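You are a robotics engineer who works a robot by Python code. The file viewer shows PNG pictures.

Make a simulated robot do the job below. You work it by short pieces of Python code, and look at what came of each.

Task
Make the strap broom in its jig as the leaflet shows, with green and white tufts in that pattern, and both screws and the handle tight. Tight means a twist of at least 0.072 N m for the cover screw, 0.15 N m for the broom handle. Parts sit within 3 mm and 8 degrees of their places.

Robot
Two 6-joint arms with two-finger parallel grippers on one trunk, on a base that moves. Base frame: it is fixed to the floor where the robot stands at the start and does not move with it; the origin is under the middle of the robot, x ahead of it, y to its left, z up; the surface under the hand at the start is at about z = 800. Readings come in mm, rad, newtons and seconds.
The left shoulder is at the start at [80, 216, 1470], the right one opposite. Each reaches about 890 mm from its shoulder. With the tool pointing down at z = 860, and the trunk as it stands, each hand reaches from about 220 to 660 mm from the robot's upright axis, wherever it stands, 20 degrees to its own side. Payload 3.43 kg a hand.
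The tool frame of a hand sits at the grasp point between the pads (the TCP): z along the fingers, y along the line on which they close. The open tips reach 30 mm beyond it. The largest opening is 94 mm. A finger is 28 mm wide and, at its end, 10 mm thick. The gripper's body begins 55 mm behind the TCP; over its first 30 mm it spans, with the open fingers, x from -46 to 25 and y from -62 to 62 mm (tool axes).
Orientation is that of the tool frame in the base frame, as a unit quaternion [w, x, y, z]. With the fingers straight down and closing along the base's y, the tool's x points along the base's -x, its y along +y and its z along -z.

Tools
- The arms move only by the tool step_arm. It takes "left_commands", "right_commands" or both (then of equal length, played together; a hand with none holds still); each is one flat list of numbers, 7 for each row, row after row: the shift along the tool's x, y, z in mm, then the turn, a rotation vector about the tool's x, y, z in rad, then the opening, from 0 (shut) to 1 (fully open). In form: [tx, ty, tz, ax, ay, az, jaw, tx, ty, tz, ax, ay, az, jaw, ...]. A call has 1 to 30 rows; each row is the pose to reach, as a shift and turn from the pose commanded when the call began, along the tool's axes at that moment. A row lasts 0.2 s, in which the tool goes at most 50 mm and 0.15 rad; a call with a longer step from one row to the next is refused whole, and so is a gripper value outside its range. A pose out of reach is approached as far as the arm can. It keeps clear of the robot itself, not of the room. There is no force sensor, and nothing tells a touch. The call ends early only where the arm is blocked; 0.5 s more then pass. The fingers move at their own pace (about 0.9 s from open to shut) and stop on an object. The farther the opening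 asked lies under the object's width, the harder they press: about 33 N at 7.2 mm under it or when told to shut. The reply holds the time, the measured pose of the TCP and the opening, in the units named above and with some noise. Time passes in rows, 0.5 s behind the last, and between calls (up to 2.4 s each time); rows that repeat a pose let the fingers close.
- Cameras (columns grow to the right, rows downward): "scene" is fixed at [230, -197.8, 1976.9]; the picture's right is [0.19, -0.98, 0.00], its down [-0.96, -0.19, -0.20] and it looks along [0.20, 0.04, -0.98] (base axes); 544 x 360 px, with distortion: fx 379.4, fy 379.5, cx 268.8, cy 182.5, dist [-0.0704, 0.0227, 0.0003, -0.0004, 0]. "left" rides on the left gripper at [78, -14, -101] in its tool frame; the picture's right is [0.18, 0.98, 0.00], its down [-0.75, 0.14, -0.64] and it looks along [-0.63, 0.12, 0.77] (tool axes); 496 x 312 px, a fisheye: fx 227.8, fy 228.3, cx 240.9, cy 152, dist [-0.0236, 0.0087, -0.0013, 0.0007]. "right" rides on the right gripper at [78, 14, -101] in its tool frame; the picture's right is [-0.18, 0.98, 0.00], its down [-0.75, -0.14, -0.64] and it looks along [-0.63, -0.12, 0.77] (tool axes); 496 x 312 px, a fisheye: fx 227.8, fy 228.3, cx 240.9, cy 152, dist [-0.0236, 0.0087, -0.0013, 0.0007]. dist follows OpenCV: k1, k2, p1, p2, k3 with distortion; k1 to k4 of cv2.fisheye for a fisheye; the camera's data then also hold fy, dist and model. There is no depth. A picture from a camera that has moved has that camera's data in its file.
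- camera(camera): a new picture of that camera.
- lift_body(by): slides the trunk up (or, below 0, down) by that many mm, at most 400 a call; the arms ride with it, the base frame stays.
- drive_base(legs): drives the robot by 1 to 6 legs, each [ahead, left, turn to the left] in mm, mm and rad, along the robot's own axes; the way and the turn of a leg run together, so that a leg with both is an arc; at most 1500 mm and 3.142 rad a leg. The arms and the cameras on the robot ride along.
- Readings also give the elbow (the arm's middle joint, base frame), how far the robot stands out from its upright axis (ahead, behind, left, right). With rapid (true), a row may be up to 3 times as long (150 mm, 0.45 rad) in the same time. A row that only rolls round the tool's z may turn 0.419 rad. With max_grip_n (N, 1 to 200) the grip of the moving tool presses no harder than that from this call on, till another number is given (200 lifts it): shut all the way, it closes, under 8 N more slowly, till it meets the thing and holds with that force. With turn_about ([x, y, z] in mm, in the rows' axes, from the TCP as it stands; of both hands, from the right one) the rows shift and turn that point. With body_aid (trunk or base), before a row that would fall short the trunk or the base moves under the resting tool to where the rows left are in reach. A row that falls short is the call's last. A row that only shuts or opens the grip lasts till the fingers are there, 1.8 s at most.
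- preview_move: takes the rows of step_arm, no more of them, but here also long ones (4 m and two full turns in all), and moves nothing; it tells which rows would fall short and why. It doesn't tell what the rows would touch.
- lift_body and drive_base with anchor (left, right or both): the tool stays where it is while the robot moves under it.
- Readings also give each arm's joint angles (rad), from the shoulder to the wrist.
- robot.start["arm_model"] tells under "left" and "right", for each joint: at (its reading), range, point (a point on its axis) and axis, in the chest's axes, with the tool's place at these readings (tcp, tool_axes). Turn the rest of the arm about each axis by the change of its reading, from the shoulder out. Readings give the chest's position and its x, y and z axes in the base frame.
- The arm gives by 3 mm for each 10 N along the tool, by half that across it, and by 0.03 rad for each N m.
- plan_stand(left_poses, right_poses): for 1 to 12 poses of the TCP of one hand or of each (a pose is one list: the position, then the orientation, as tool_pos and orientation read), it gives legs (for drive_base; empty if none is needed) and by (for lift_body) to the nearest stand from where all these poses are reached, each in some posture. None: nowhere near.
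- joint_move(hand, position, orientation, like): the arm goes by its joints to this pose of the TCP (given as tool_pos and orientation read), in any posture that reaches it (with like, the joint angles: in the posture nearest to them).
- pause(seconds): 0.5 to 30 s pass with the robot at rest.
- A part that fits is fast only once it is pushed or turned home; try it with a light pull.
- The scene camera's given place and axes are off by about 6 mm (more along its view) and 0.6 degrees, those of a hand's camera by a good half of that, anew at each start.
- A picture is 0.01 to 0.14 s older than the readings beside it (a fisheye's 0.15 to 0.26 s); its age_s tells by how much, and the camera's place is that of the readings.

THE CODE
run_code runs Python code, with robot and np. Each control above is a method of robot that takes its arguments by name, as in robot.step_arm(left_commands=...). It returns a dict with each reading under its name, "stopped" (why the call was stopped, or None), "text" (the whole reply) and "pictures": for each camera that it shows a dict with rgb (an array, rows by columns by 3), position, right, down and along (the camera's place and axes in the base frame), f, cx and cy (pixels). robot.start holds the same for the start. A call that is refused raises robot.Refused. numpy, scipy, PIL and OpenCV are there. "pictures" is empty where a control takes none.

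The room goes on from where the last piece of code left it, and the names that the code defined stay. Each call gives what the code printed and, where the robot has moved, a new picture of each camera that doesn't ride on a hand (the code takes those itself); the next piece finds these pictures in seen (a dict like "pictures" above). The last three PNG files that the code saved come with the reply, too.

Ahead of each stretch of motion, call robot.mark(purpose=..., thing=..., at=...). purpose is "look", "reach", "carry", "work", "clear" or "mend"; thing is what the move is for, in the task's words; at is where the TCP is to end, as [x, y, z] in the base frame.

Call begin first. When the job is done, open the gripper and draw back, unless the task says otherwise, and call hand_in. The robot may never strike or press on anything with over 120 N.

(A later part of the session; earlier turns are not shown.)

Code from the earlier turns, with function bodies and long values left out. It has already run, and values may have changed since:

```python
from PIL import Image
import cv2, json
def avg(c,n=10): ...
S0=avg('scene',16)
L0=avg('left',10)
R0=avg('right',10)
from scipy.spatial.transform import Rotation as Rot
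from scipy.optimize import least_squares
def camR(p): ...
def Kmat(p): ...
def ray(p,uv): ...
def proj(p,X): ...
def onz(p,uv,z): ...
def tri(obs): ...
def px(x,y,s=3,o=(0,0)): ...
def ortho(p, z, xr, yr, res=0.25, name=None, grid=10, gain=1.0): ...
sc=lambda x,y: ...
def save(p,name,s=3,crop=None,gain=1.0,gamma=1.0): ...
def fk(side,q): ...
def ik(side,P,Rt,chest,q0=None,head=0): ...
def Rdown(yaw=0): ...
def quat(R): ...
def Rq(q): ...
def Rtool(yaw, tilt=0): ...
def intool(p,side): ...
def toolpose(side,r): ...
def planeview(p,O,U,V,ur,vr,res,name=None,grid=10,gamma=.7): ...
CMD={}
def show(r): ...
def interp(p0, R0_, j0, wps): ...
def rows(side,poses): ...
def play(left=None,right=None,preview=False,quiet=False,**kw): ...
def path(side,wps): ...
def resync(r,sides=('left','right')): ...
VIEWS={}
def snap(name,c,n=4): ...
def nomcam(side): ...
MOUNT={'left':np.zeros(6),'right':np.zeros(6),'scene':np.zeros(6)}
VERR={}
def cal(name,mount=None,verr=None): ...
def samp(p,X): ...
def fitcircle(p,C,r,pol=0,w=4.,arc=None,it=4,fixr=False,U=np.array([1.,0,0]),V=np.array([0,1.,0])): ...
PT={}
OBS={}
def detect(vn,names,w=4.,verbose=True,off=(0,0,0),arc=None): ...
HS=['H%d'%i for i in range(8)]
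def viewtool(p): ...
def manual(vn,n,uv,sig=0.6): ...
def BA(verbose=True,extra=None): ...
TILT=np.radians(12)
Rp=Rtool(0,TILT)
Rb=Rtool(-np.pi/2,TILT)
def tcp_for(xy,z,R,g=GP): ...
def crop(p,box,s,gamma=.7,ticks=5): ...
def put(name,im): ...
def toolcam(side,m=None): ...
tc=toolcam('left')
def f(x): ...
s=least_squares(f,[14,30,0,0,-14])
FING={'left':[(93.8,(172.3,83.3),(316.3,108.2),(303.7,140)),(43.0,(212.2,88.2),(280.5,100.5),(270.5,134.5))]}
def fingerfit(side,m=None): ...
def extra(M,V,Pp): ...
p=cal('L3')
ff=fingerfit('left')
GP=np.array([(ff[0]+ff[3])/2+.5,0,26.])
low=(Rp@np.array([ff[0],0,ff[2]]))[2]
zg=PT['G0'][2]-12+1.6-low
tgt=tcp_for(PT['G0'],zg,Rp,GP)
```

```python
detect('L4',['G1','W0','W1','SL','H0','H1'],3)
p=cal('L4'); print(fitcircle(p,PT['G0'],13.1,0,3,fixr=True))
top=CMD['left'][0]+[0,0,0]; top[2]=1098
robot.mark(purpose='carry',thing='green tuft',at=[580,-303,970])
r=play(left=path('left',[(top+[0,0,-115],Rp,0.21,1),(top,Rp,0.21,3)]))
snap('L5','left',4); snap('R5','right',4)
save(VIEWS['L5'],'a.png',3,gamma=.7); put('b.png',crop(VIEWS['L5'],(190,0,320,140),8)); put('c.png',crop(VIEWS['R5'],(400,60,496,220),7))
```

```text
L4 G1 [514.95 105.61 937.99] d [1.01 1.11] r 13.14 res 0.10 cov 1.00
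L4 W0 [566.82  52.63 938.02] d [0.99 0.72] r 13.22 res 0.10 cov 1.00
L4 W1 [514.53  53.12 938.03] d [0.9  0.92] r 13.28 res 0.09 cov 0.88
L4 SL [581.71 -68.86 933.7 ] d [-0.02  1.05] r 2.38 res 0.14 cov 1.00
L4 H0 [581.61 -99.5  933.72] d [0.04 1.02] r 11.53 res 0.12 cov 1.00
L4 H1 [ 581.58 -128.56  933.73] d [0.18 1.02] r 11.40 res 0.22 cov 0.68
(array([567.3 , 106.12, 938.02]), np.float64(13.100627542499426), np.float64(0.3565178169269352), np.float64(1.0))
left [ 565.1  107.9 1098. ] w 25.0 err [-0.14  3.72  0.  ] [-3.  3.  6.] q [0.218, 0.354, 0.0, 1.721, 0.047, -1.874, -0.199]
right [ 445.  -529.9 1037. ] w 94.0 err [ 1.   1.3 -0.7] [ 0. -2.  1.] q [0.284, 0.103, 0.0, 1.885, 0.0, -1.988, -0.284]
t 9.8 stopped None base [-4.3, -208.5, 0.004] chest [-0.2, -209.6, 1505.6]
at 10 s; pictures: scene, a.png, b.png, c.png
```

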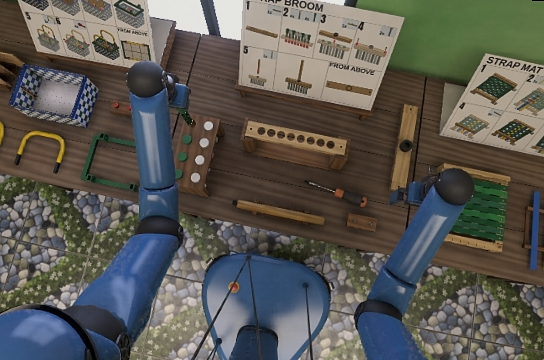

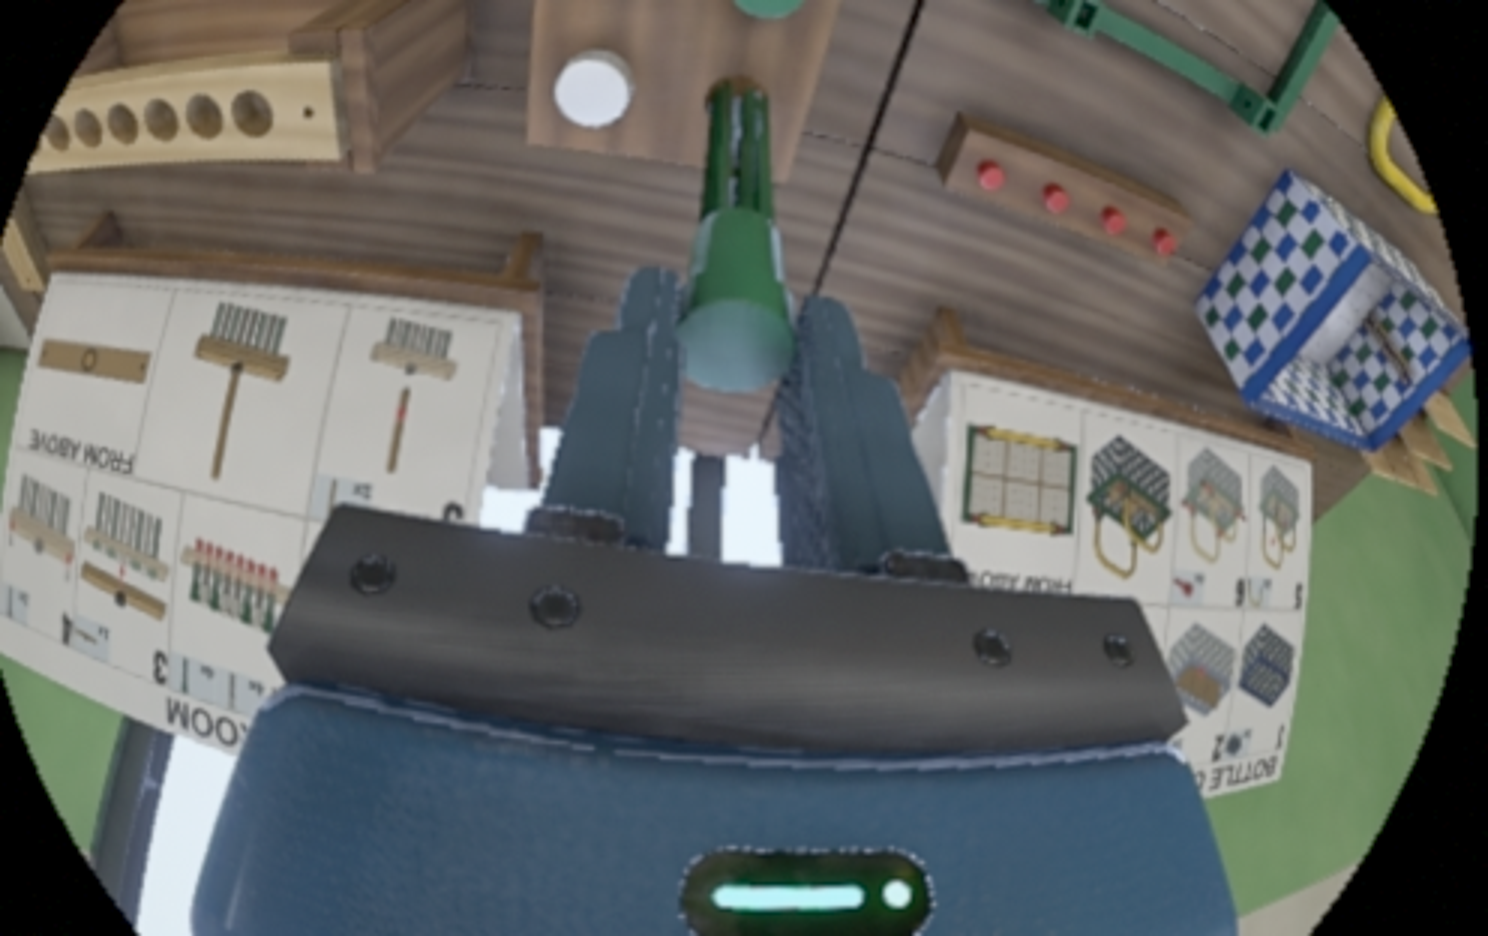

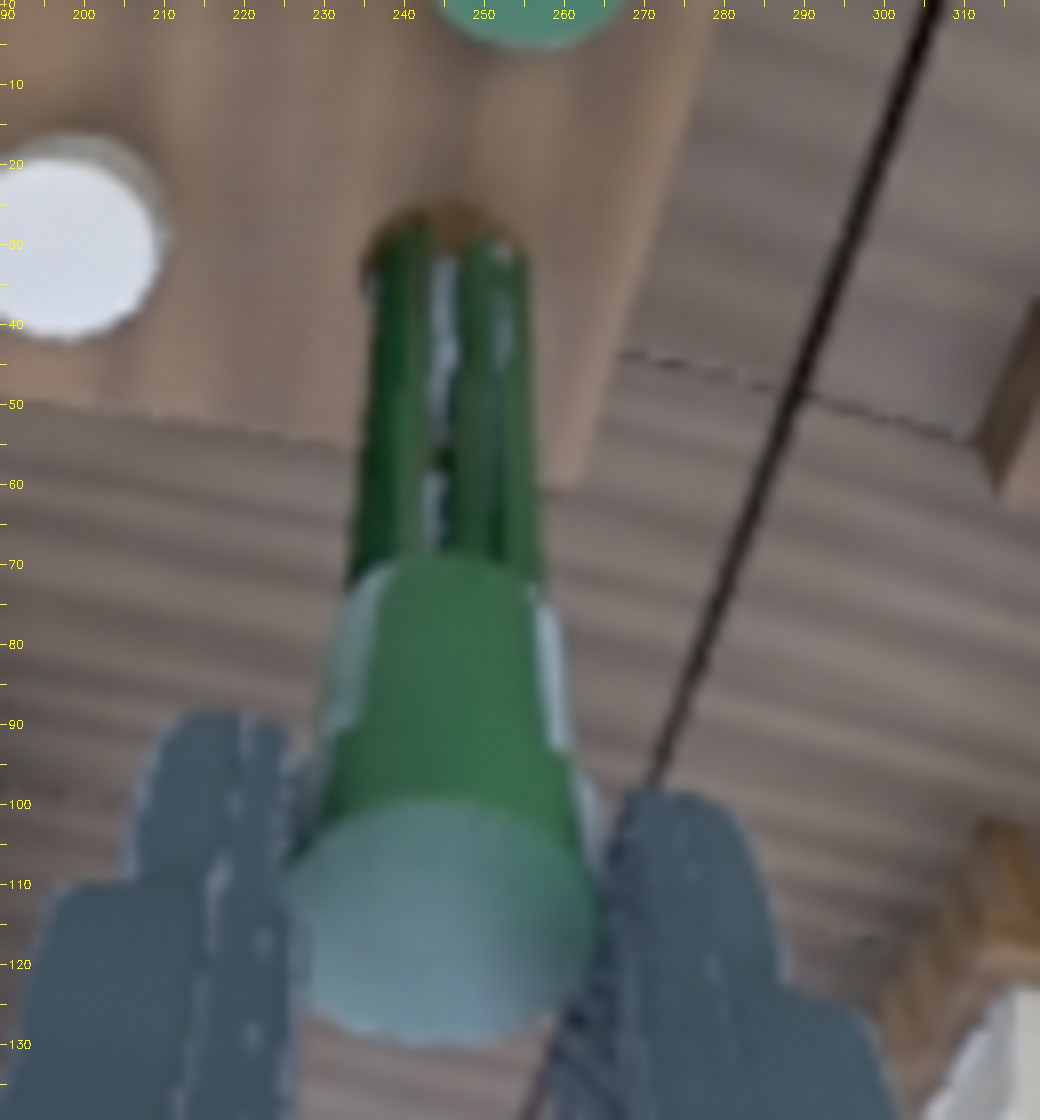

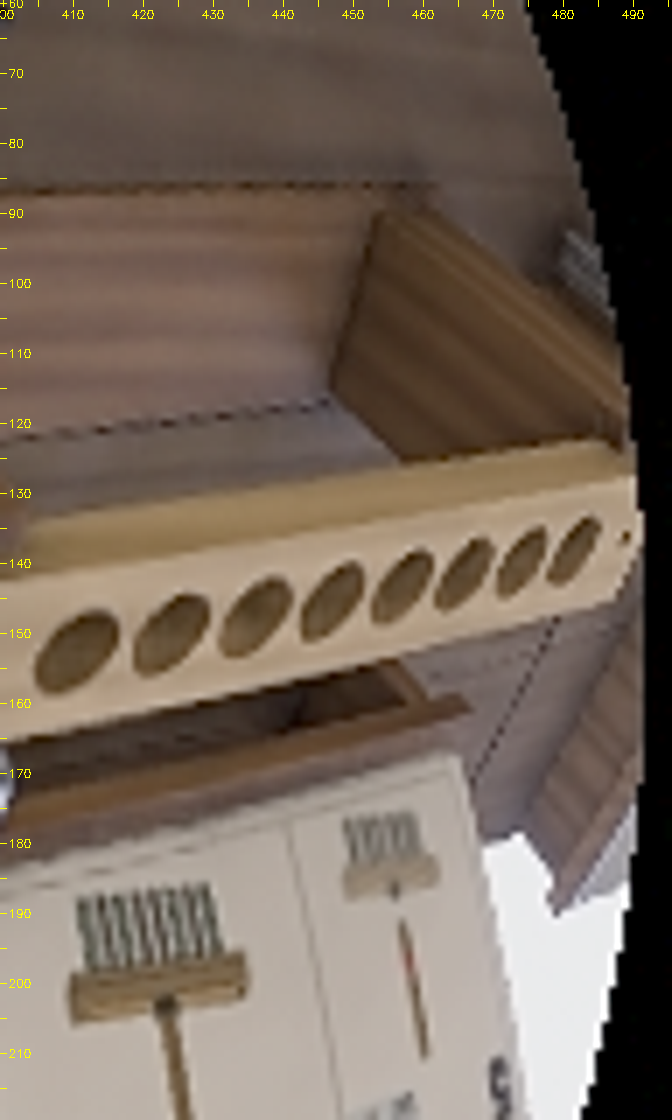

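```python
detect('L5',['W0','SL','H0','H1','H2','H3','H4'],4)
BA(False,extra); print(MOUNT['left']*[1,1,1,1e3,1e3,1e3],fingerfit('left'),PT['G0'],PT['H7'])
for v in ('L3','L4','L5'):
    p=cal(v); print(v,'actual-cmd',p['T']-VIEWS[v]['cmd'][0],Rot.from_matrix(p['Rt']@VIEWS[v]['cmd'][1].T).as_rotvec()*1e3)
snap('S5','scene',8)
def overlay(p,box,s,curves,gamma=.7,ticks=5):
    im=crop(p,box,s,gamma,ticks)
    for X,col in curves:
        uv=(proj(p,X)-box[:2]+.5)*s-.5
        if len(uv)==1: cv2.drawMarker(im,tuple(int(round(a)) for a in uv[0]),col,cv2.MARKER_CROSS,12,1)
        else: cv2.polylines(im,[np.round(uv*8).astype(np.int32)],False,col,1,cv2.LINE_AA,3)
    return im
def circ(C,r,ax=(0,0,1),n=49):
    ax=np.array(ax,float); ax/=np.linalg.norm(ax); u=np.cross(ax,[0,1,0.]) if abs(ax[1])<.9 else np.cross(ax,[1,0,0.]); u/=np.linalg.norm(u); v=np.cross(ax,u)
    t=np.linspace(0,2*np.pi,n); return np.array(C)+r*(np.cos(t)[:,None]*u+np.sin(t)[:,None]*v)
p4=cal('L4'); f=fitcircle(p4,PT['G0'],13.1,0,3,fixr=True)
HT=p4['Rt'].T@(f[0]-p4['T']); AX=p4['Rt'].T@np.array([0,0,-1.]); print('head top in tool',HT,AX)
p=cal('L5'); Hw=p['T']+p['Rt']@HT; Aw=p['Rt']@AX; print(Hw,Aw)
cv=[(circ(Hw,13.1,Aw),(255,0,0)),(circ(Hw+12*Aw,13.1,Aw),(255,0,0)),(circ(Hw+42*Aw,11.3,Aw),(255,128,0)),(circ(Hw+128*Aw,10,Aw),(255,0,255)),(circ([PT['G0'][0],PT['G0'][1],PT['G0'][2]-12],11.7),(0,255,255))]
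put('a.png',overlay(p,(200,10,290,135),9,cv))
put('b.png',overlay(cal('S5'),(165,90,225,150),16,cv))
```

```text
L5 W0 [570.52  51.53 938.02] d [ 4.68 -0.38] r 13.83 res 0.14 cov 1.00
L5 SL [580.33 -68.71 933.7 ] d [-1.4  1.2] r 2.71 res 0.27 cov 0.71
L5 H0 [ 579.84 -101.14  933.72] d [-1.73 -0.62] r 13.33 res 0.77 cov 0.85
L5 H1 [ 581.6  -127.51  933.73] d [0.2  2.06] r 15.64 res 0.66 cov 0.75
L5 H2 [ 581.93 -156.82  933.74] d [0.69 1.82] r 16.62 res 0.70 cov 0.78
L5 H3 [ 584.17 -195.42  933.75] d [ 3.1  -7.73] r 9.34 res 0.47 cov 1.00
L5 H4 [ 586.47 -218.25  933.76] d [ 5.57 -1.51] r 10.28 res 0.67 cov 0.79
[-2.18 -0.79  1.25 -0.15 -1.37  2.11] [17.13  0.01 27.69 -9.78] [566.48 104.33 939.1 ] [ 580.79 -303.14  934.05]
L3 actual-cmd [0.21 1.54 0.5 ] [-2.54 -2.63  0.1 ]
L4 actual-cmd [1.13 0.78 2.77] [-2.17 -2.5   4.52]
L5 actual-cmd [-0.76  3.66  0.22] [-2.41  3.74  4.47]
head top in tool [ 4.55  0.49 22.1 ] [0.21 0.   0.98]
[ 564.54  108.28 1075.66] [-0.01 -0.   -1.  ]
at 10 s; pictures: a.png, b.png
```

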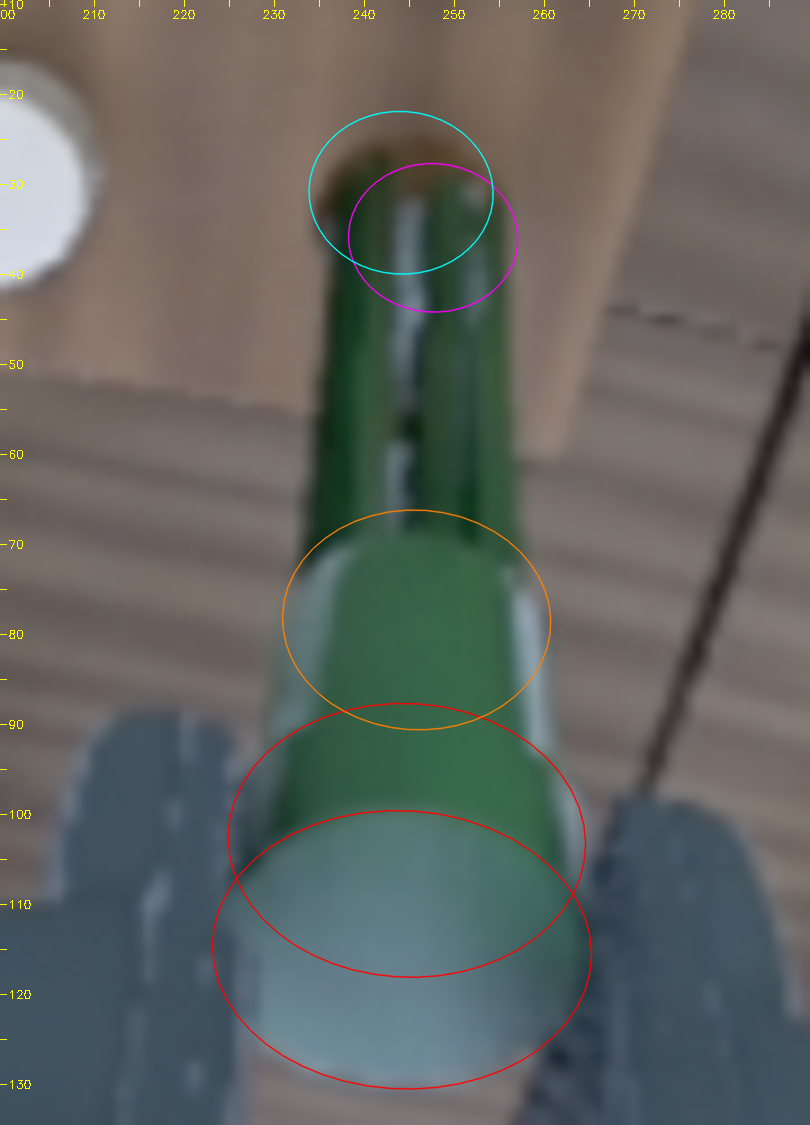

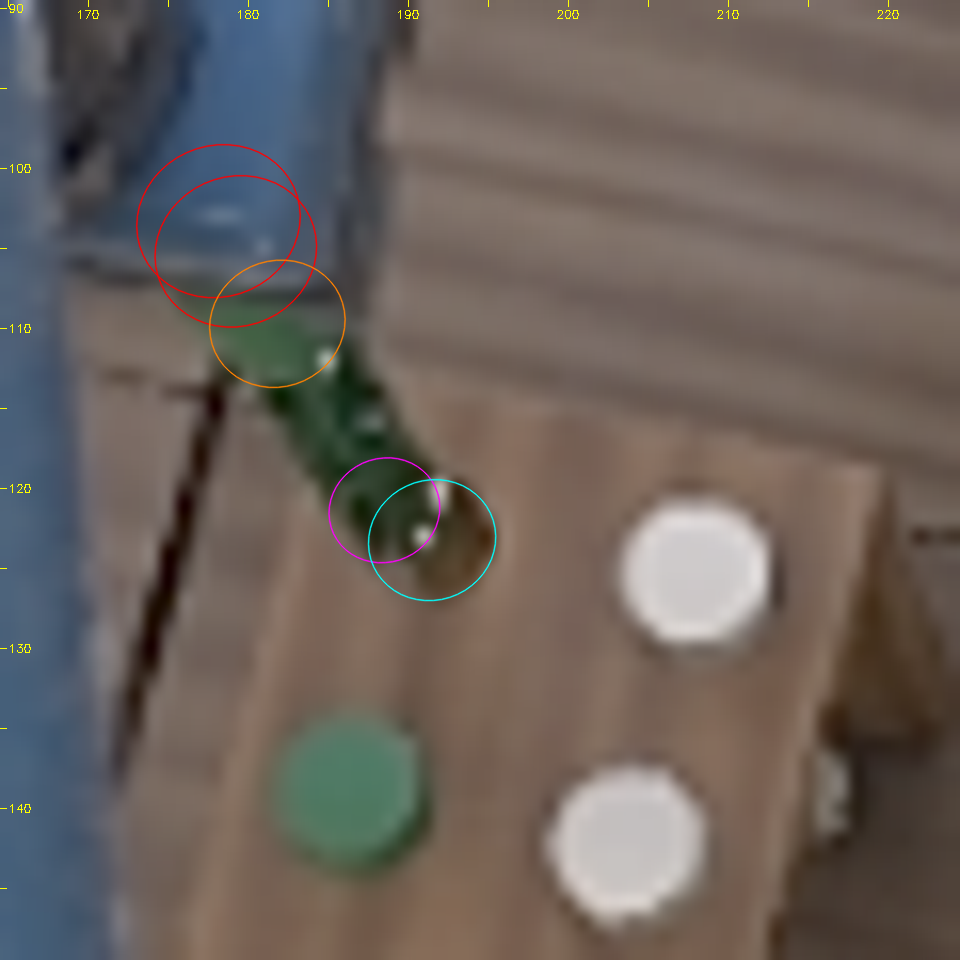

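```python
for k in [k for k in OBS if k[0]=='L5']: OBS.pop(k)
VERR.pop('L5')
for i in range(4):
    r=robot.camera(camera='left'); q=r['pictures']['left']; print(q['age_s'],q['position'],r['text'],np.abs(q['rgb'].astype(float)-VIEWS['L5']['f32']).mean())
snap('L5b','left',4); detect('L5b',['W0','SL','H0','H1','H2','H3','H4'],4)
print(VIEWS['L5']['position'],VIEWS['L5']['age_s'])
put('a.png',overlay(cal('L5b'),(200,10,290,135),9,cv))
```

```text
0.223 [ 467.4   92.5 1180.9] taken 6.783461064585056
0.223 [ 467.4   92.5 1180.9] taken 2.3654610818169286
0.223 [ 467.4   92.5 1180.9] taken 7.179105924317618
0.223 [ 467.4   92.5 1180.9] taken 8.02669216983733
L5b W0 [570.47  51.87 939.09] d [ 4.3  -0.27] r 13.79 res 0.08 cov 1.00
L5b SL [583.56 -67.73 934.04] d [1.77 1.68] r 1.53 res 0.24 cov 0.60
L5b H0 [579.32 -99.39 934.05] d [-2.34  0.63] r 13.18 res 0.76 cov 0.89
L5b H1 [ 582.17 -126.32  934.05] d [0.64 2.71] r 16.26 res 0.64 cov 0.82
L5b H2 [ 581.98 -156.23  934.06] d [0.56 1.81] r 16.62 res 0.67 cov 0.79
L5b H3 [ 584.03 -194.84  934.06] d [ 2.72 -7.78] r 9.20 res 0.47 cov 1.00
L5b H4 [ 586.53 -218.08  934.06] d [ 5.34 -2.  ] r 10.34 res 0.73 cov 0.81
[ 467.4   92.5 1180.9] 0.223
at 10 s; pictures: a.png
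```

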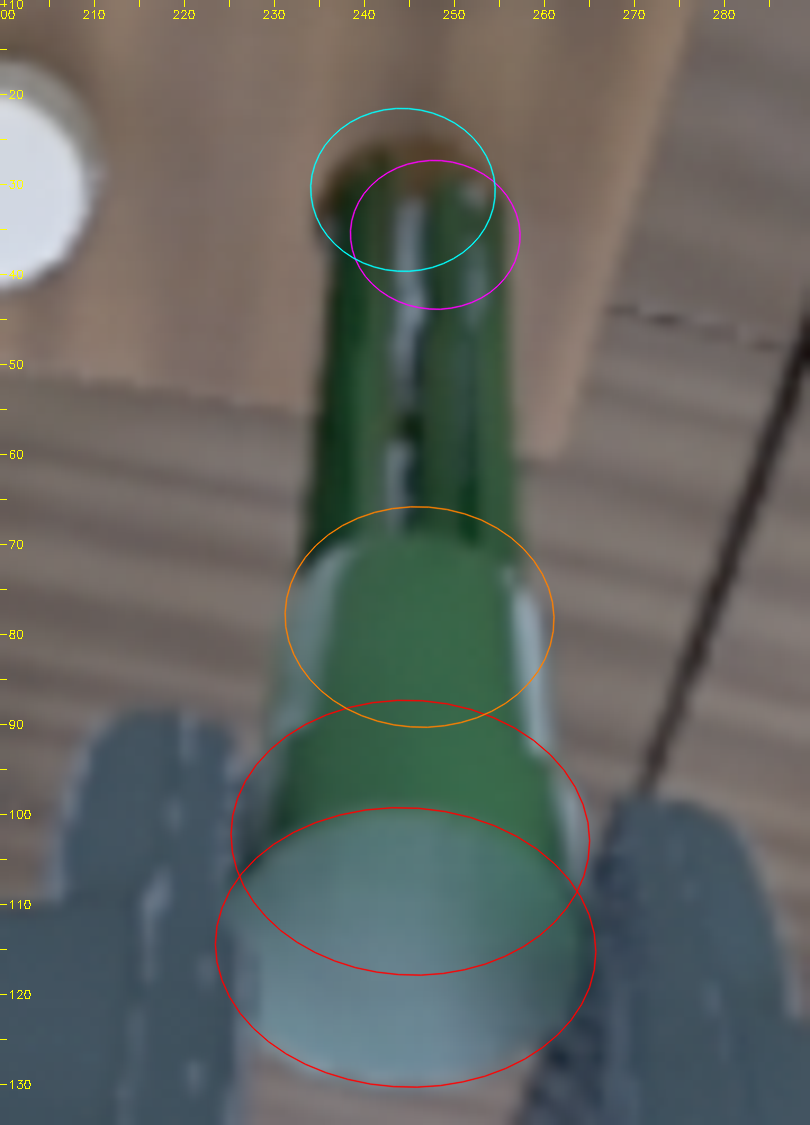

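```python
for k in [k for k in OBS if k[0]=='L5b']: OBS.pop(k)
def dense(p0,R0_,keys):
    # keys: (pos,R,jaw[,blend mm]); returns dense samples with rounded corners
    P=[np.array(p0,float)]+[np.array(k[0],float) for k in keys]; Rs=[R0_]+[k[1] for k in keys]; out=[]
    def pose(u):
        i=min(int(u),len(keys)-1); f=u-i
        return P[i]+(P[i+1]-P[i])*f, Rs[i]@Rot.from_rotvec(Rot.from_matrix(Rs[i].T@Rs[i+1]).as_rotvec()*f).as_matrix(), keys[i][2]
    L=[max(np.linalg.norm(P[i+1]-P[i]),1e-6) for i in range(len(keys))]
    for u in np.linspace(0,len(keys),120*len(keys)+1):
        p,R,j=pose(u)
        for i in range(1,len(keys)):
            b=keys[i-1][3] if len(keys[i-1])>3 else 0
            if b<=0: continue
            a=min(b/L[i-1],.5); c=min(b/L[i],.5)
            if i-a<u<i+c:
                t=(u-(i-a))/a*.5 if u<i else .5+(u-i)/c*.5
                pa,Ra,_=pose(i-a); pc,Rc,_=pose(i+c)
                p=(1-t)**2*pa+2*t*(1-t)*P[i]+t*t*pc
                R=Rs[i]@Rot.from_rotvec((1-t)**2*Rot.from_matrix(Rs[i].T@Ra).as_rotvec()+t*t*Rot.from_matrix(Rs[i].T@Rc).as_rotvec()).as_matrix()
        out.append((p,R,j))
    return out
def traj(side,keys,v=47,w=.14,ein=.5,eout=.3,start=None,nmin=1):
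    st=start or (CMD[side][0],CMD[side][1]); D=dense(st[0],st[1],keys)
    c=[0]+[max(np.linalg.norm(b[0]-a[0])/v,np.linalg.norm(Rot.from_matrix(a[1].T@b[1]).as_rotvec())/w,1e-9) for a,b in zip(D[:-1],D[1:])]
    s=np.cumsum(c); n=nmin
    while True:
        wt=np.ones(n)
        if n>1: wt[0]=ein; wt[-1]=eout
        if n>3: wt[-2]=min(1,(1+eout)/2+.1)
        if wt.sum()>=s[-1]: break
        n+=1
    out=[]
    for x in np.cumsum(wt)/wt.sum()*s[-1]:
        i=min(max(np.searchsorted(s,x),1),len(s)-1); f=np.clip((x-s[i-1])/(s[i]-s[i-1]),0,1); a,b=D[i-1],D[i]
        out.append((a[0]+(b[0]-a[0])*f,a[1]@Rot.from_rotvec(Rot.from_matrix(a[1].T@b[1]).as_rotvec()*f).as_matrix(),b[2]))
    return out
def settle(t=.5):
    r=robot.pause(seconds=t); show(r); return r
TUFT=128.
def tcp_tip(tip,R,HT,AX): return np.array(tip)-R@(HT+AX*TUFT)
tgt=tcp_tip([PT['H7'][0],PT['H7'][1],PT['H7'][2]+7],Rb,HT,AX); print(tgt)
mid=CMD['left'][0]+(tgt-CMD['left'][0])*.5; mid[2]=1099
Rm=Rtool(-np.pi/4,TILT)
ps=traj('left',[(mid,Rm,.21,30),(tgt,Rb,.21)]); print(len(ps))
play(left=ps,preview=True)
r=play(left=ps); settle()
snap('L6','left',4); snap('R6','right',4)
save(VIEWS['L6'],'a.png',3,gamma=.7); save(VIEWS['R6'],'b.png',3,gamma=.7)
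```

```text
[ 580.03 -303.32 1091.61]
13
every row is in reach
left [ 579.8 -301.2 1090.9] w 25.3 err [-0.23  2.12 -0.71] [-2. -1.  0.] q [-0.49, 0.667, 0.0, 1.178, 0.187, -1.74, -1.042]
right [ 444.7 -529.9 1037.1] w 94.0 err [ 0.7  1.3 -0.6] [ 0. -2.  1.] q [0.284, 0.103, 0.0, 1.885, 0.0, -1.988, -0.284]
t 13.0 stopped None base [-4.3, -208.6, 0.004] chest [-0.6, -209.6, 1505.7]
left [ 579.8 -301.3 1090.9] w 25.3 err [-0.23  2.02 -0.71] [-0. -0. -0.] q [-0.49, 0.665, 0.0, 1.178, 0.187, -1.74, -1.042]
right [ 444.7 -530.1 1037.1] w 94.0 err [ 0.7  1.1 -0.6] [ 0. -2.  1.] q [0.284, 0.103, 0.0, 1.885, 0.0, -1.988, -0.284]
t 13.5 stopped None base [-4.3, -208.6, 0.004] chest [-0.6, -209.8, 1505.7]
at 14 s; pictures: scene, a.png, b.png
```

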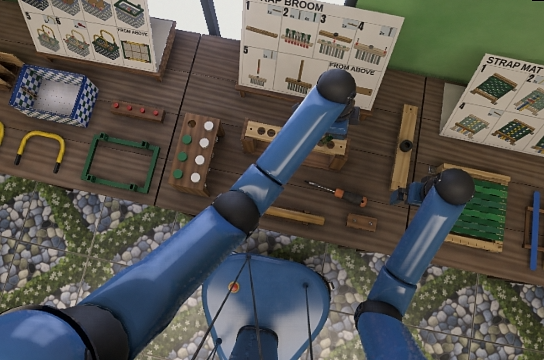

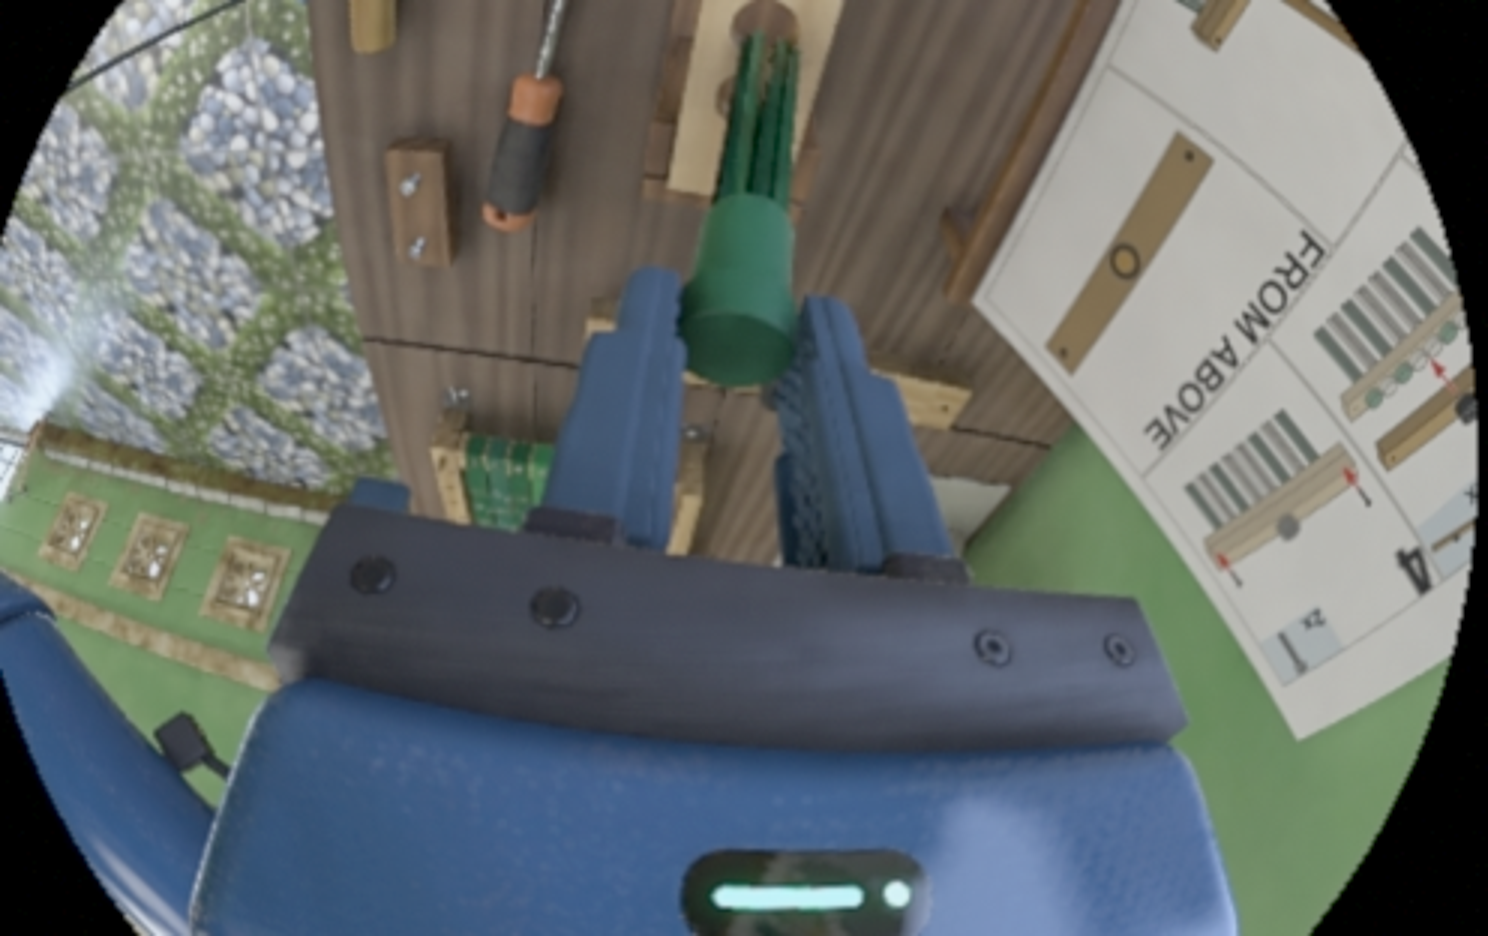

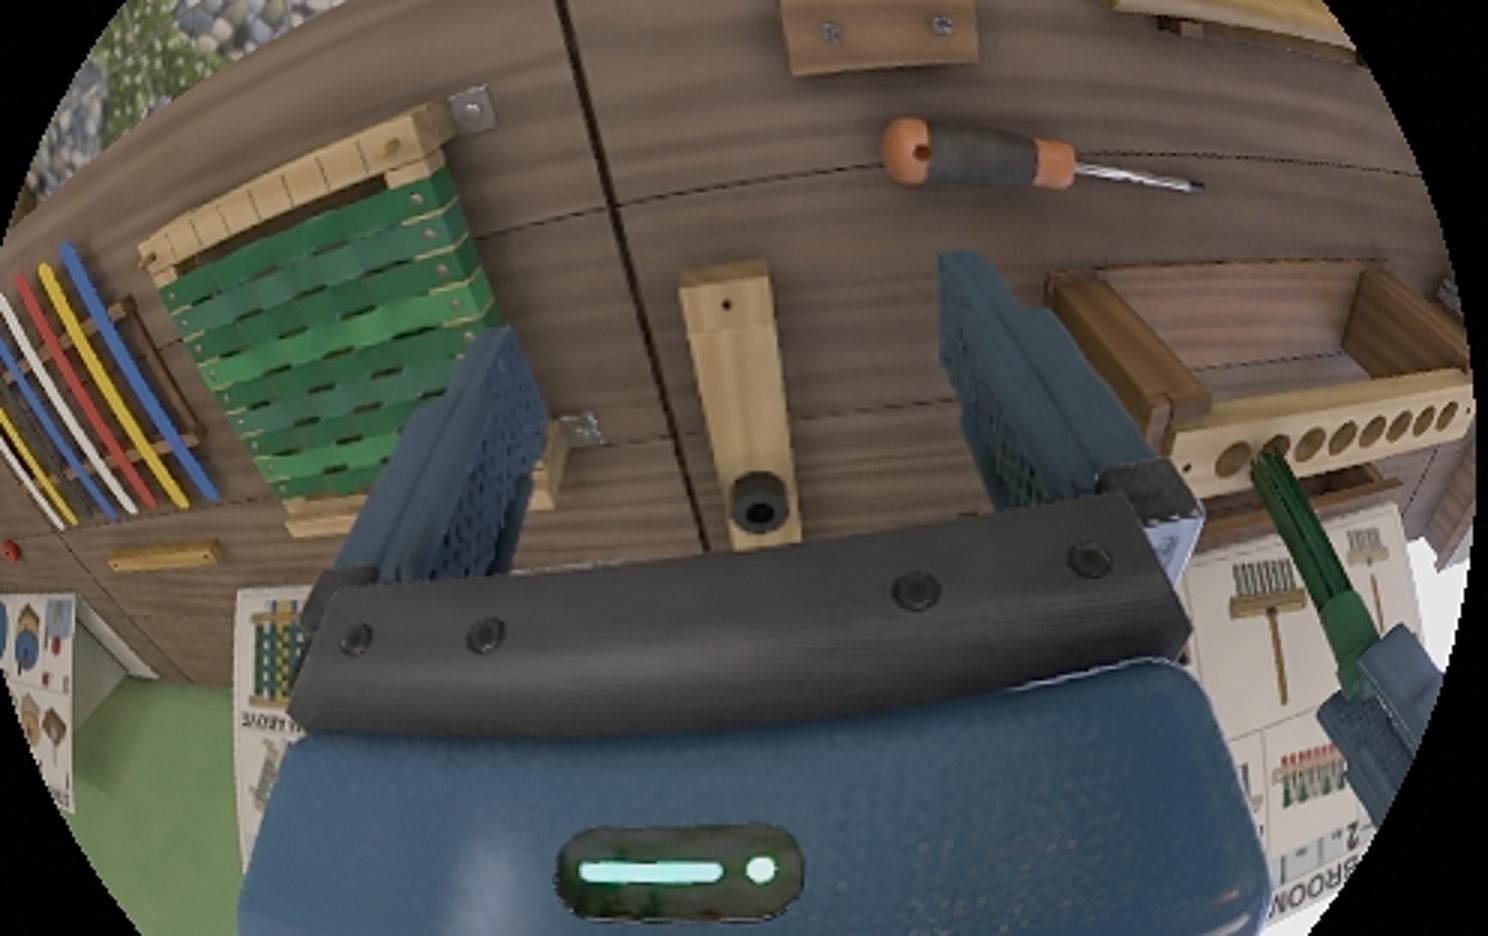

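```python
snap('S6','scene',8)
p=cal('L6'); Hw=p['T']+p['Rt']@HT; Aw=p['Rt']@AX; print(Hw,Aw)
cv=[(circ(Hw,13.1,Aw),(255,0,0)),(circ(Hw+12*Aw,13.1,Aw),(255,0,0)),(circ(Hw+38*Aw,11.0,Aw),(255,128,0)),(circ(Hw+128*Aw,10,Aw),(255,0,255))]+[(circ(PT[h],11.7),(0,255,255)) for h in HS[5:]]
put('a.png',overlay(p,(205,0,295,135),9,cv))
put('b.png',overlay(cal('R6'),(385,125,496,260),9,cv))
put('c.png',np.hstack([crop(VIEWS['S6'],(165,105,230,200),9),crop(S0,(165,105,230,200),9)]))
```

```text
[ 580.21 -301.59 1068.31] [ 0.  0. -1.]
at 14 s; pictures: a.png, b.png, c.png
```

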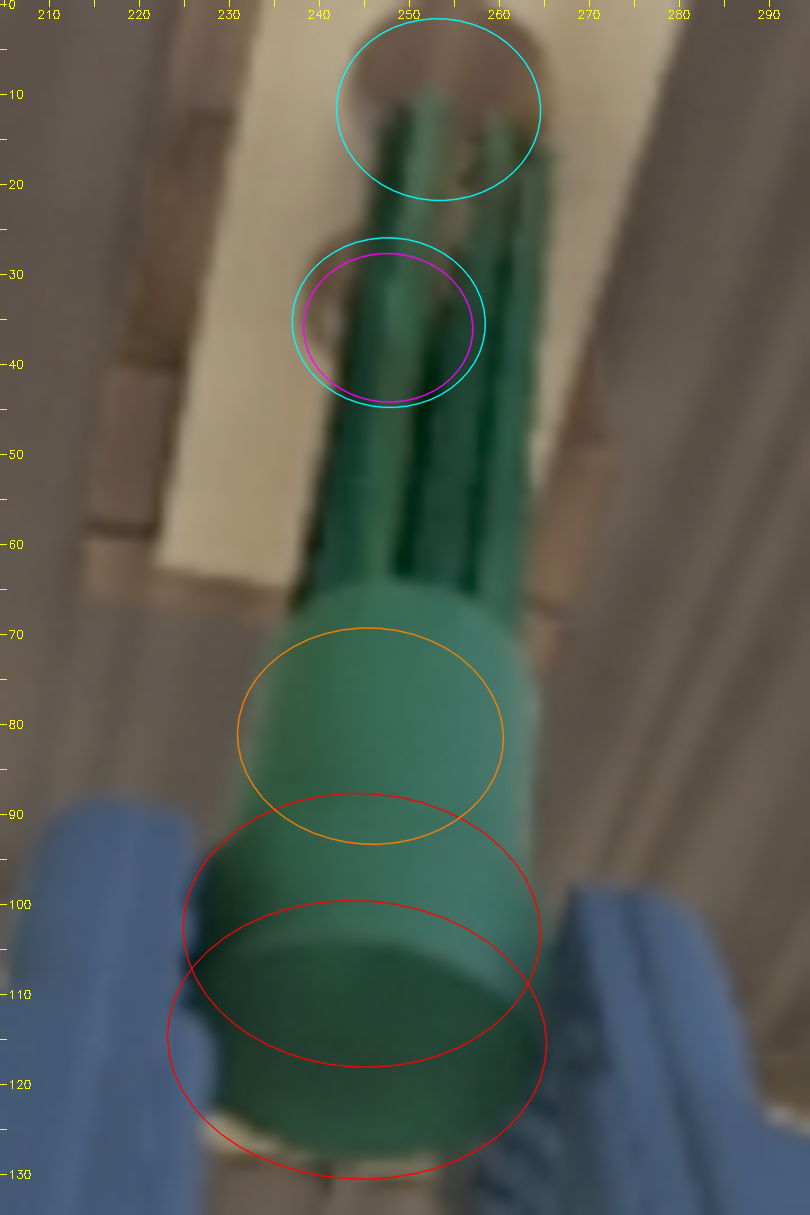

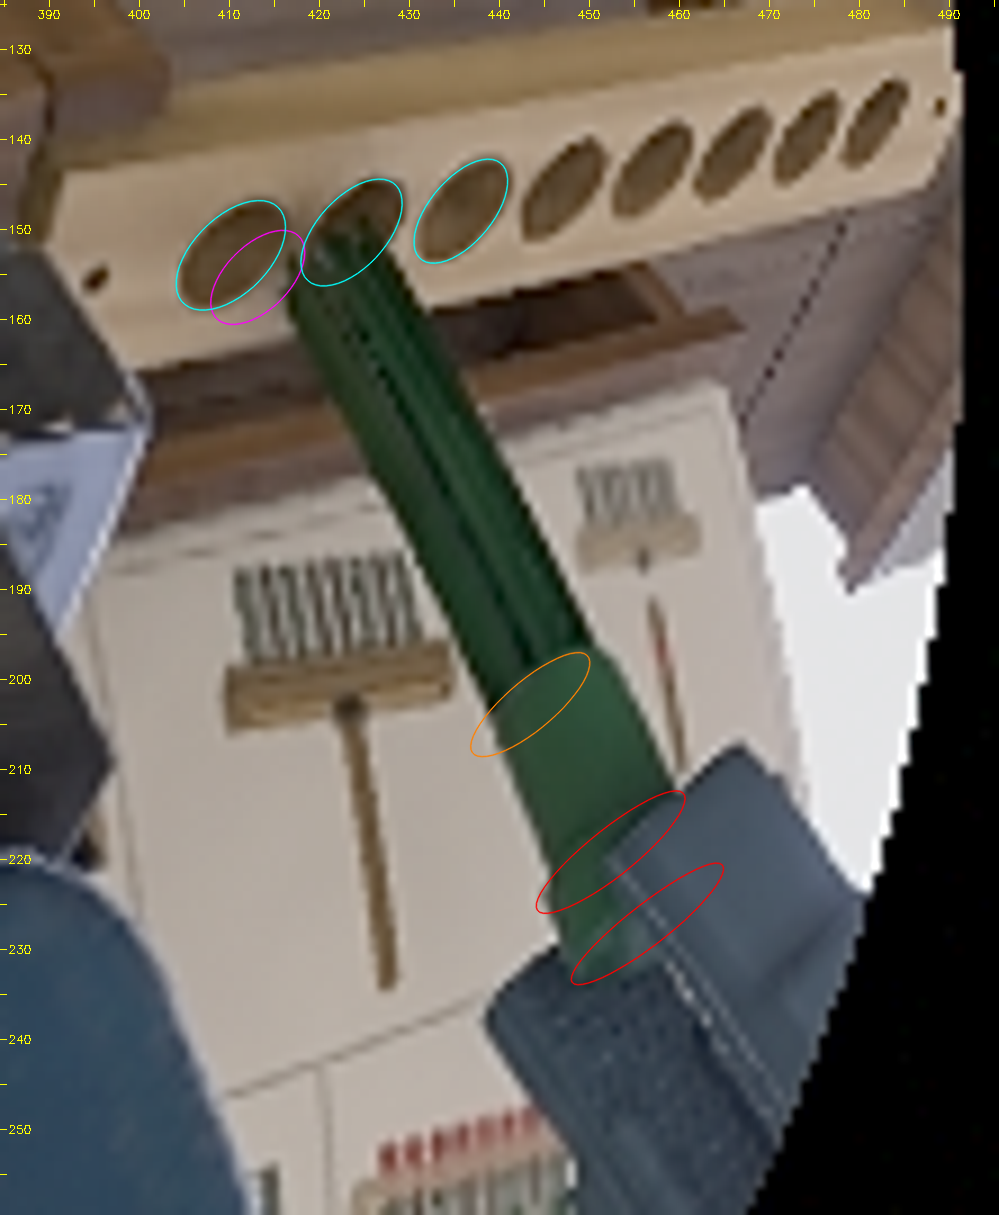

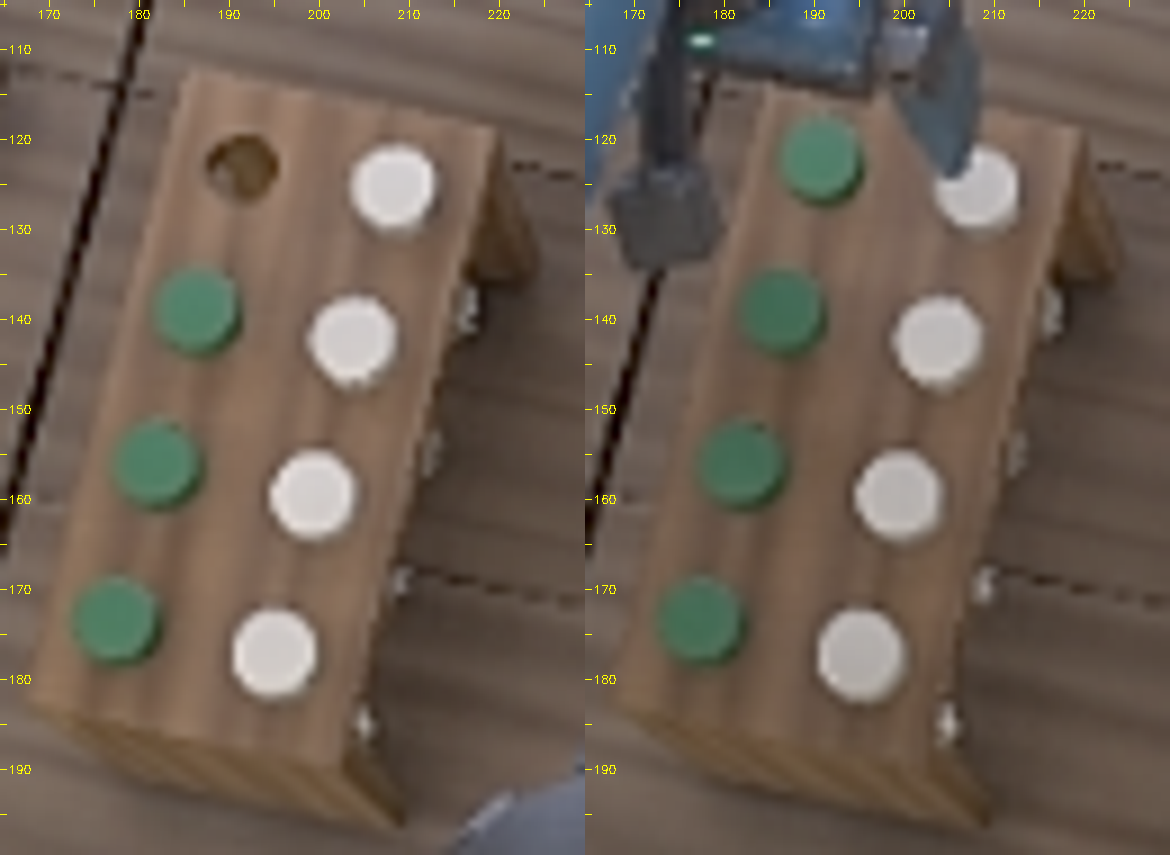

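```python
put('a.png',np.hstack([crop(VIEWS['L6'],(110,0,200,100),9),crop(VIEWS['L6'],(270,105,340,205),9)]))
put('b.png',np.vstack([crop(VIEWS['R6'],(255,0,415,70),10),crop(R0,(105,20,265,100),10)]))
put('c.png',np.hstack([crop(VIEWS['S6'],(385,95,425,200),10),crop(VIEWS['S2'],(300,130,385,235),10)]))
```

```text
at 14 s; pictures: a.png, b.png, c.png
```

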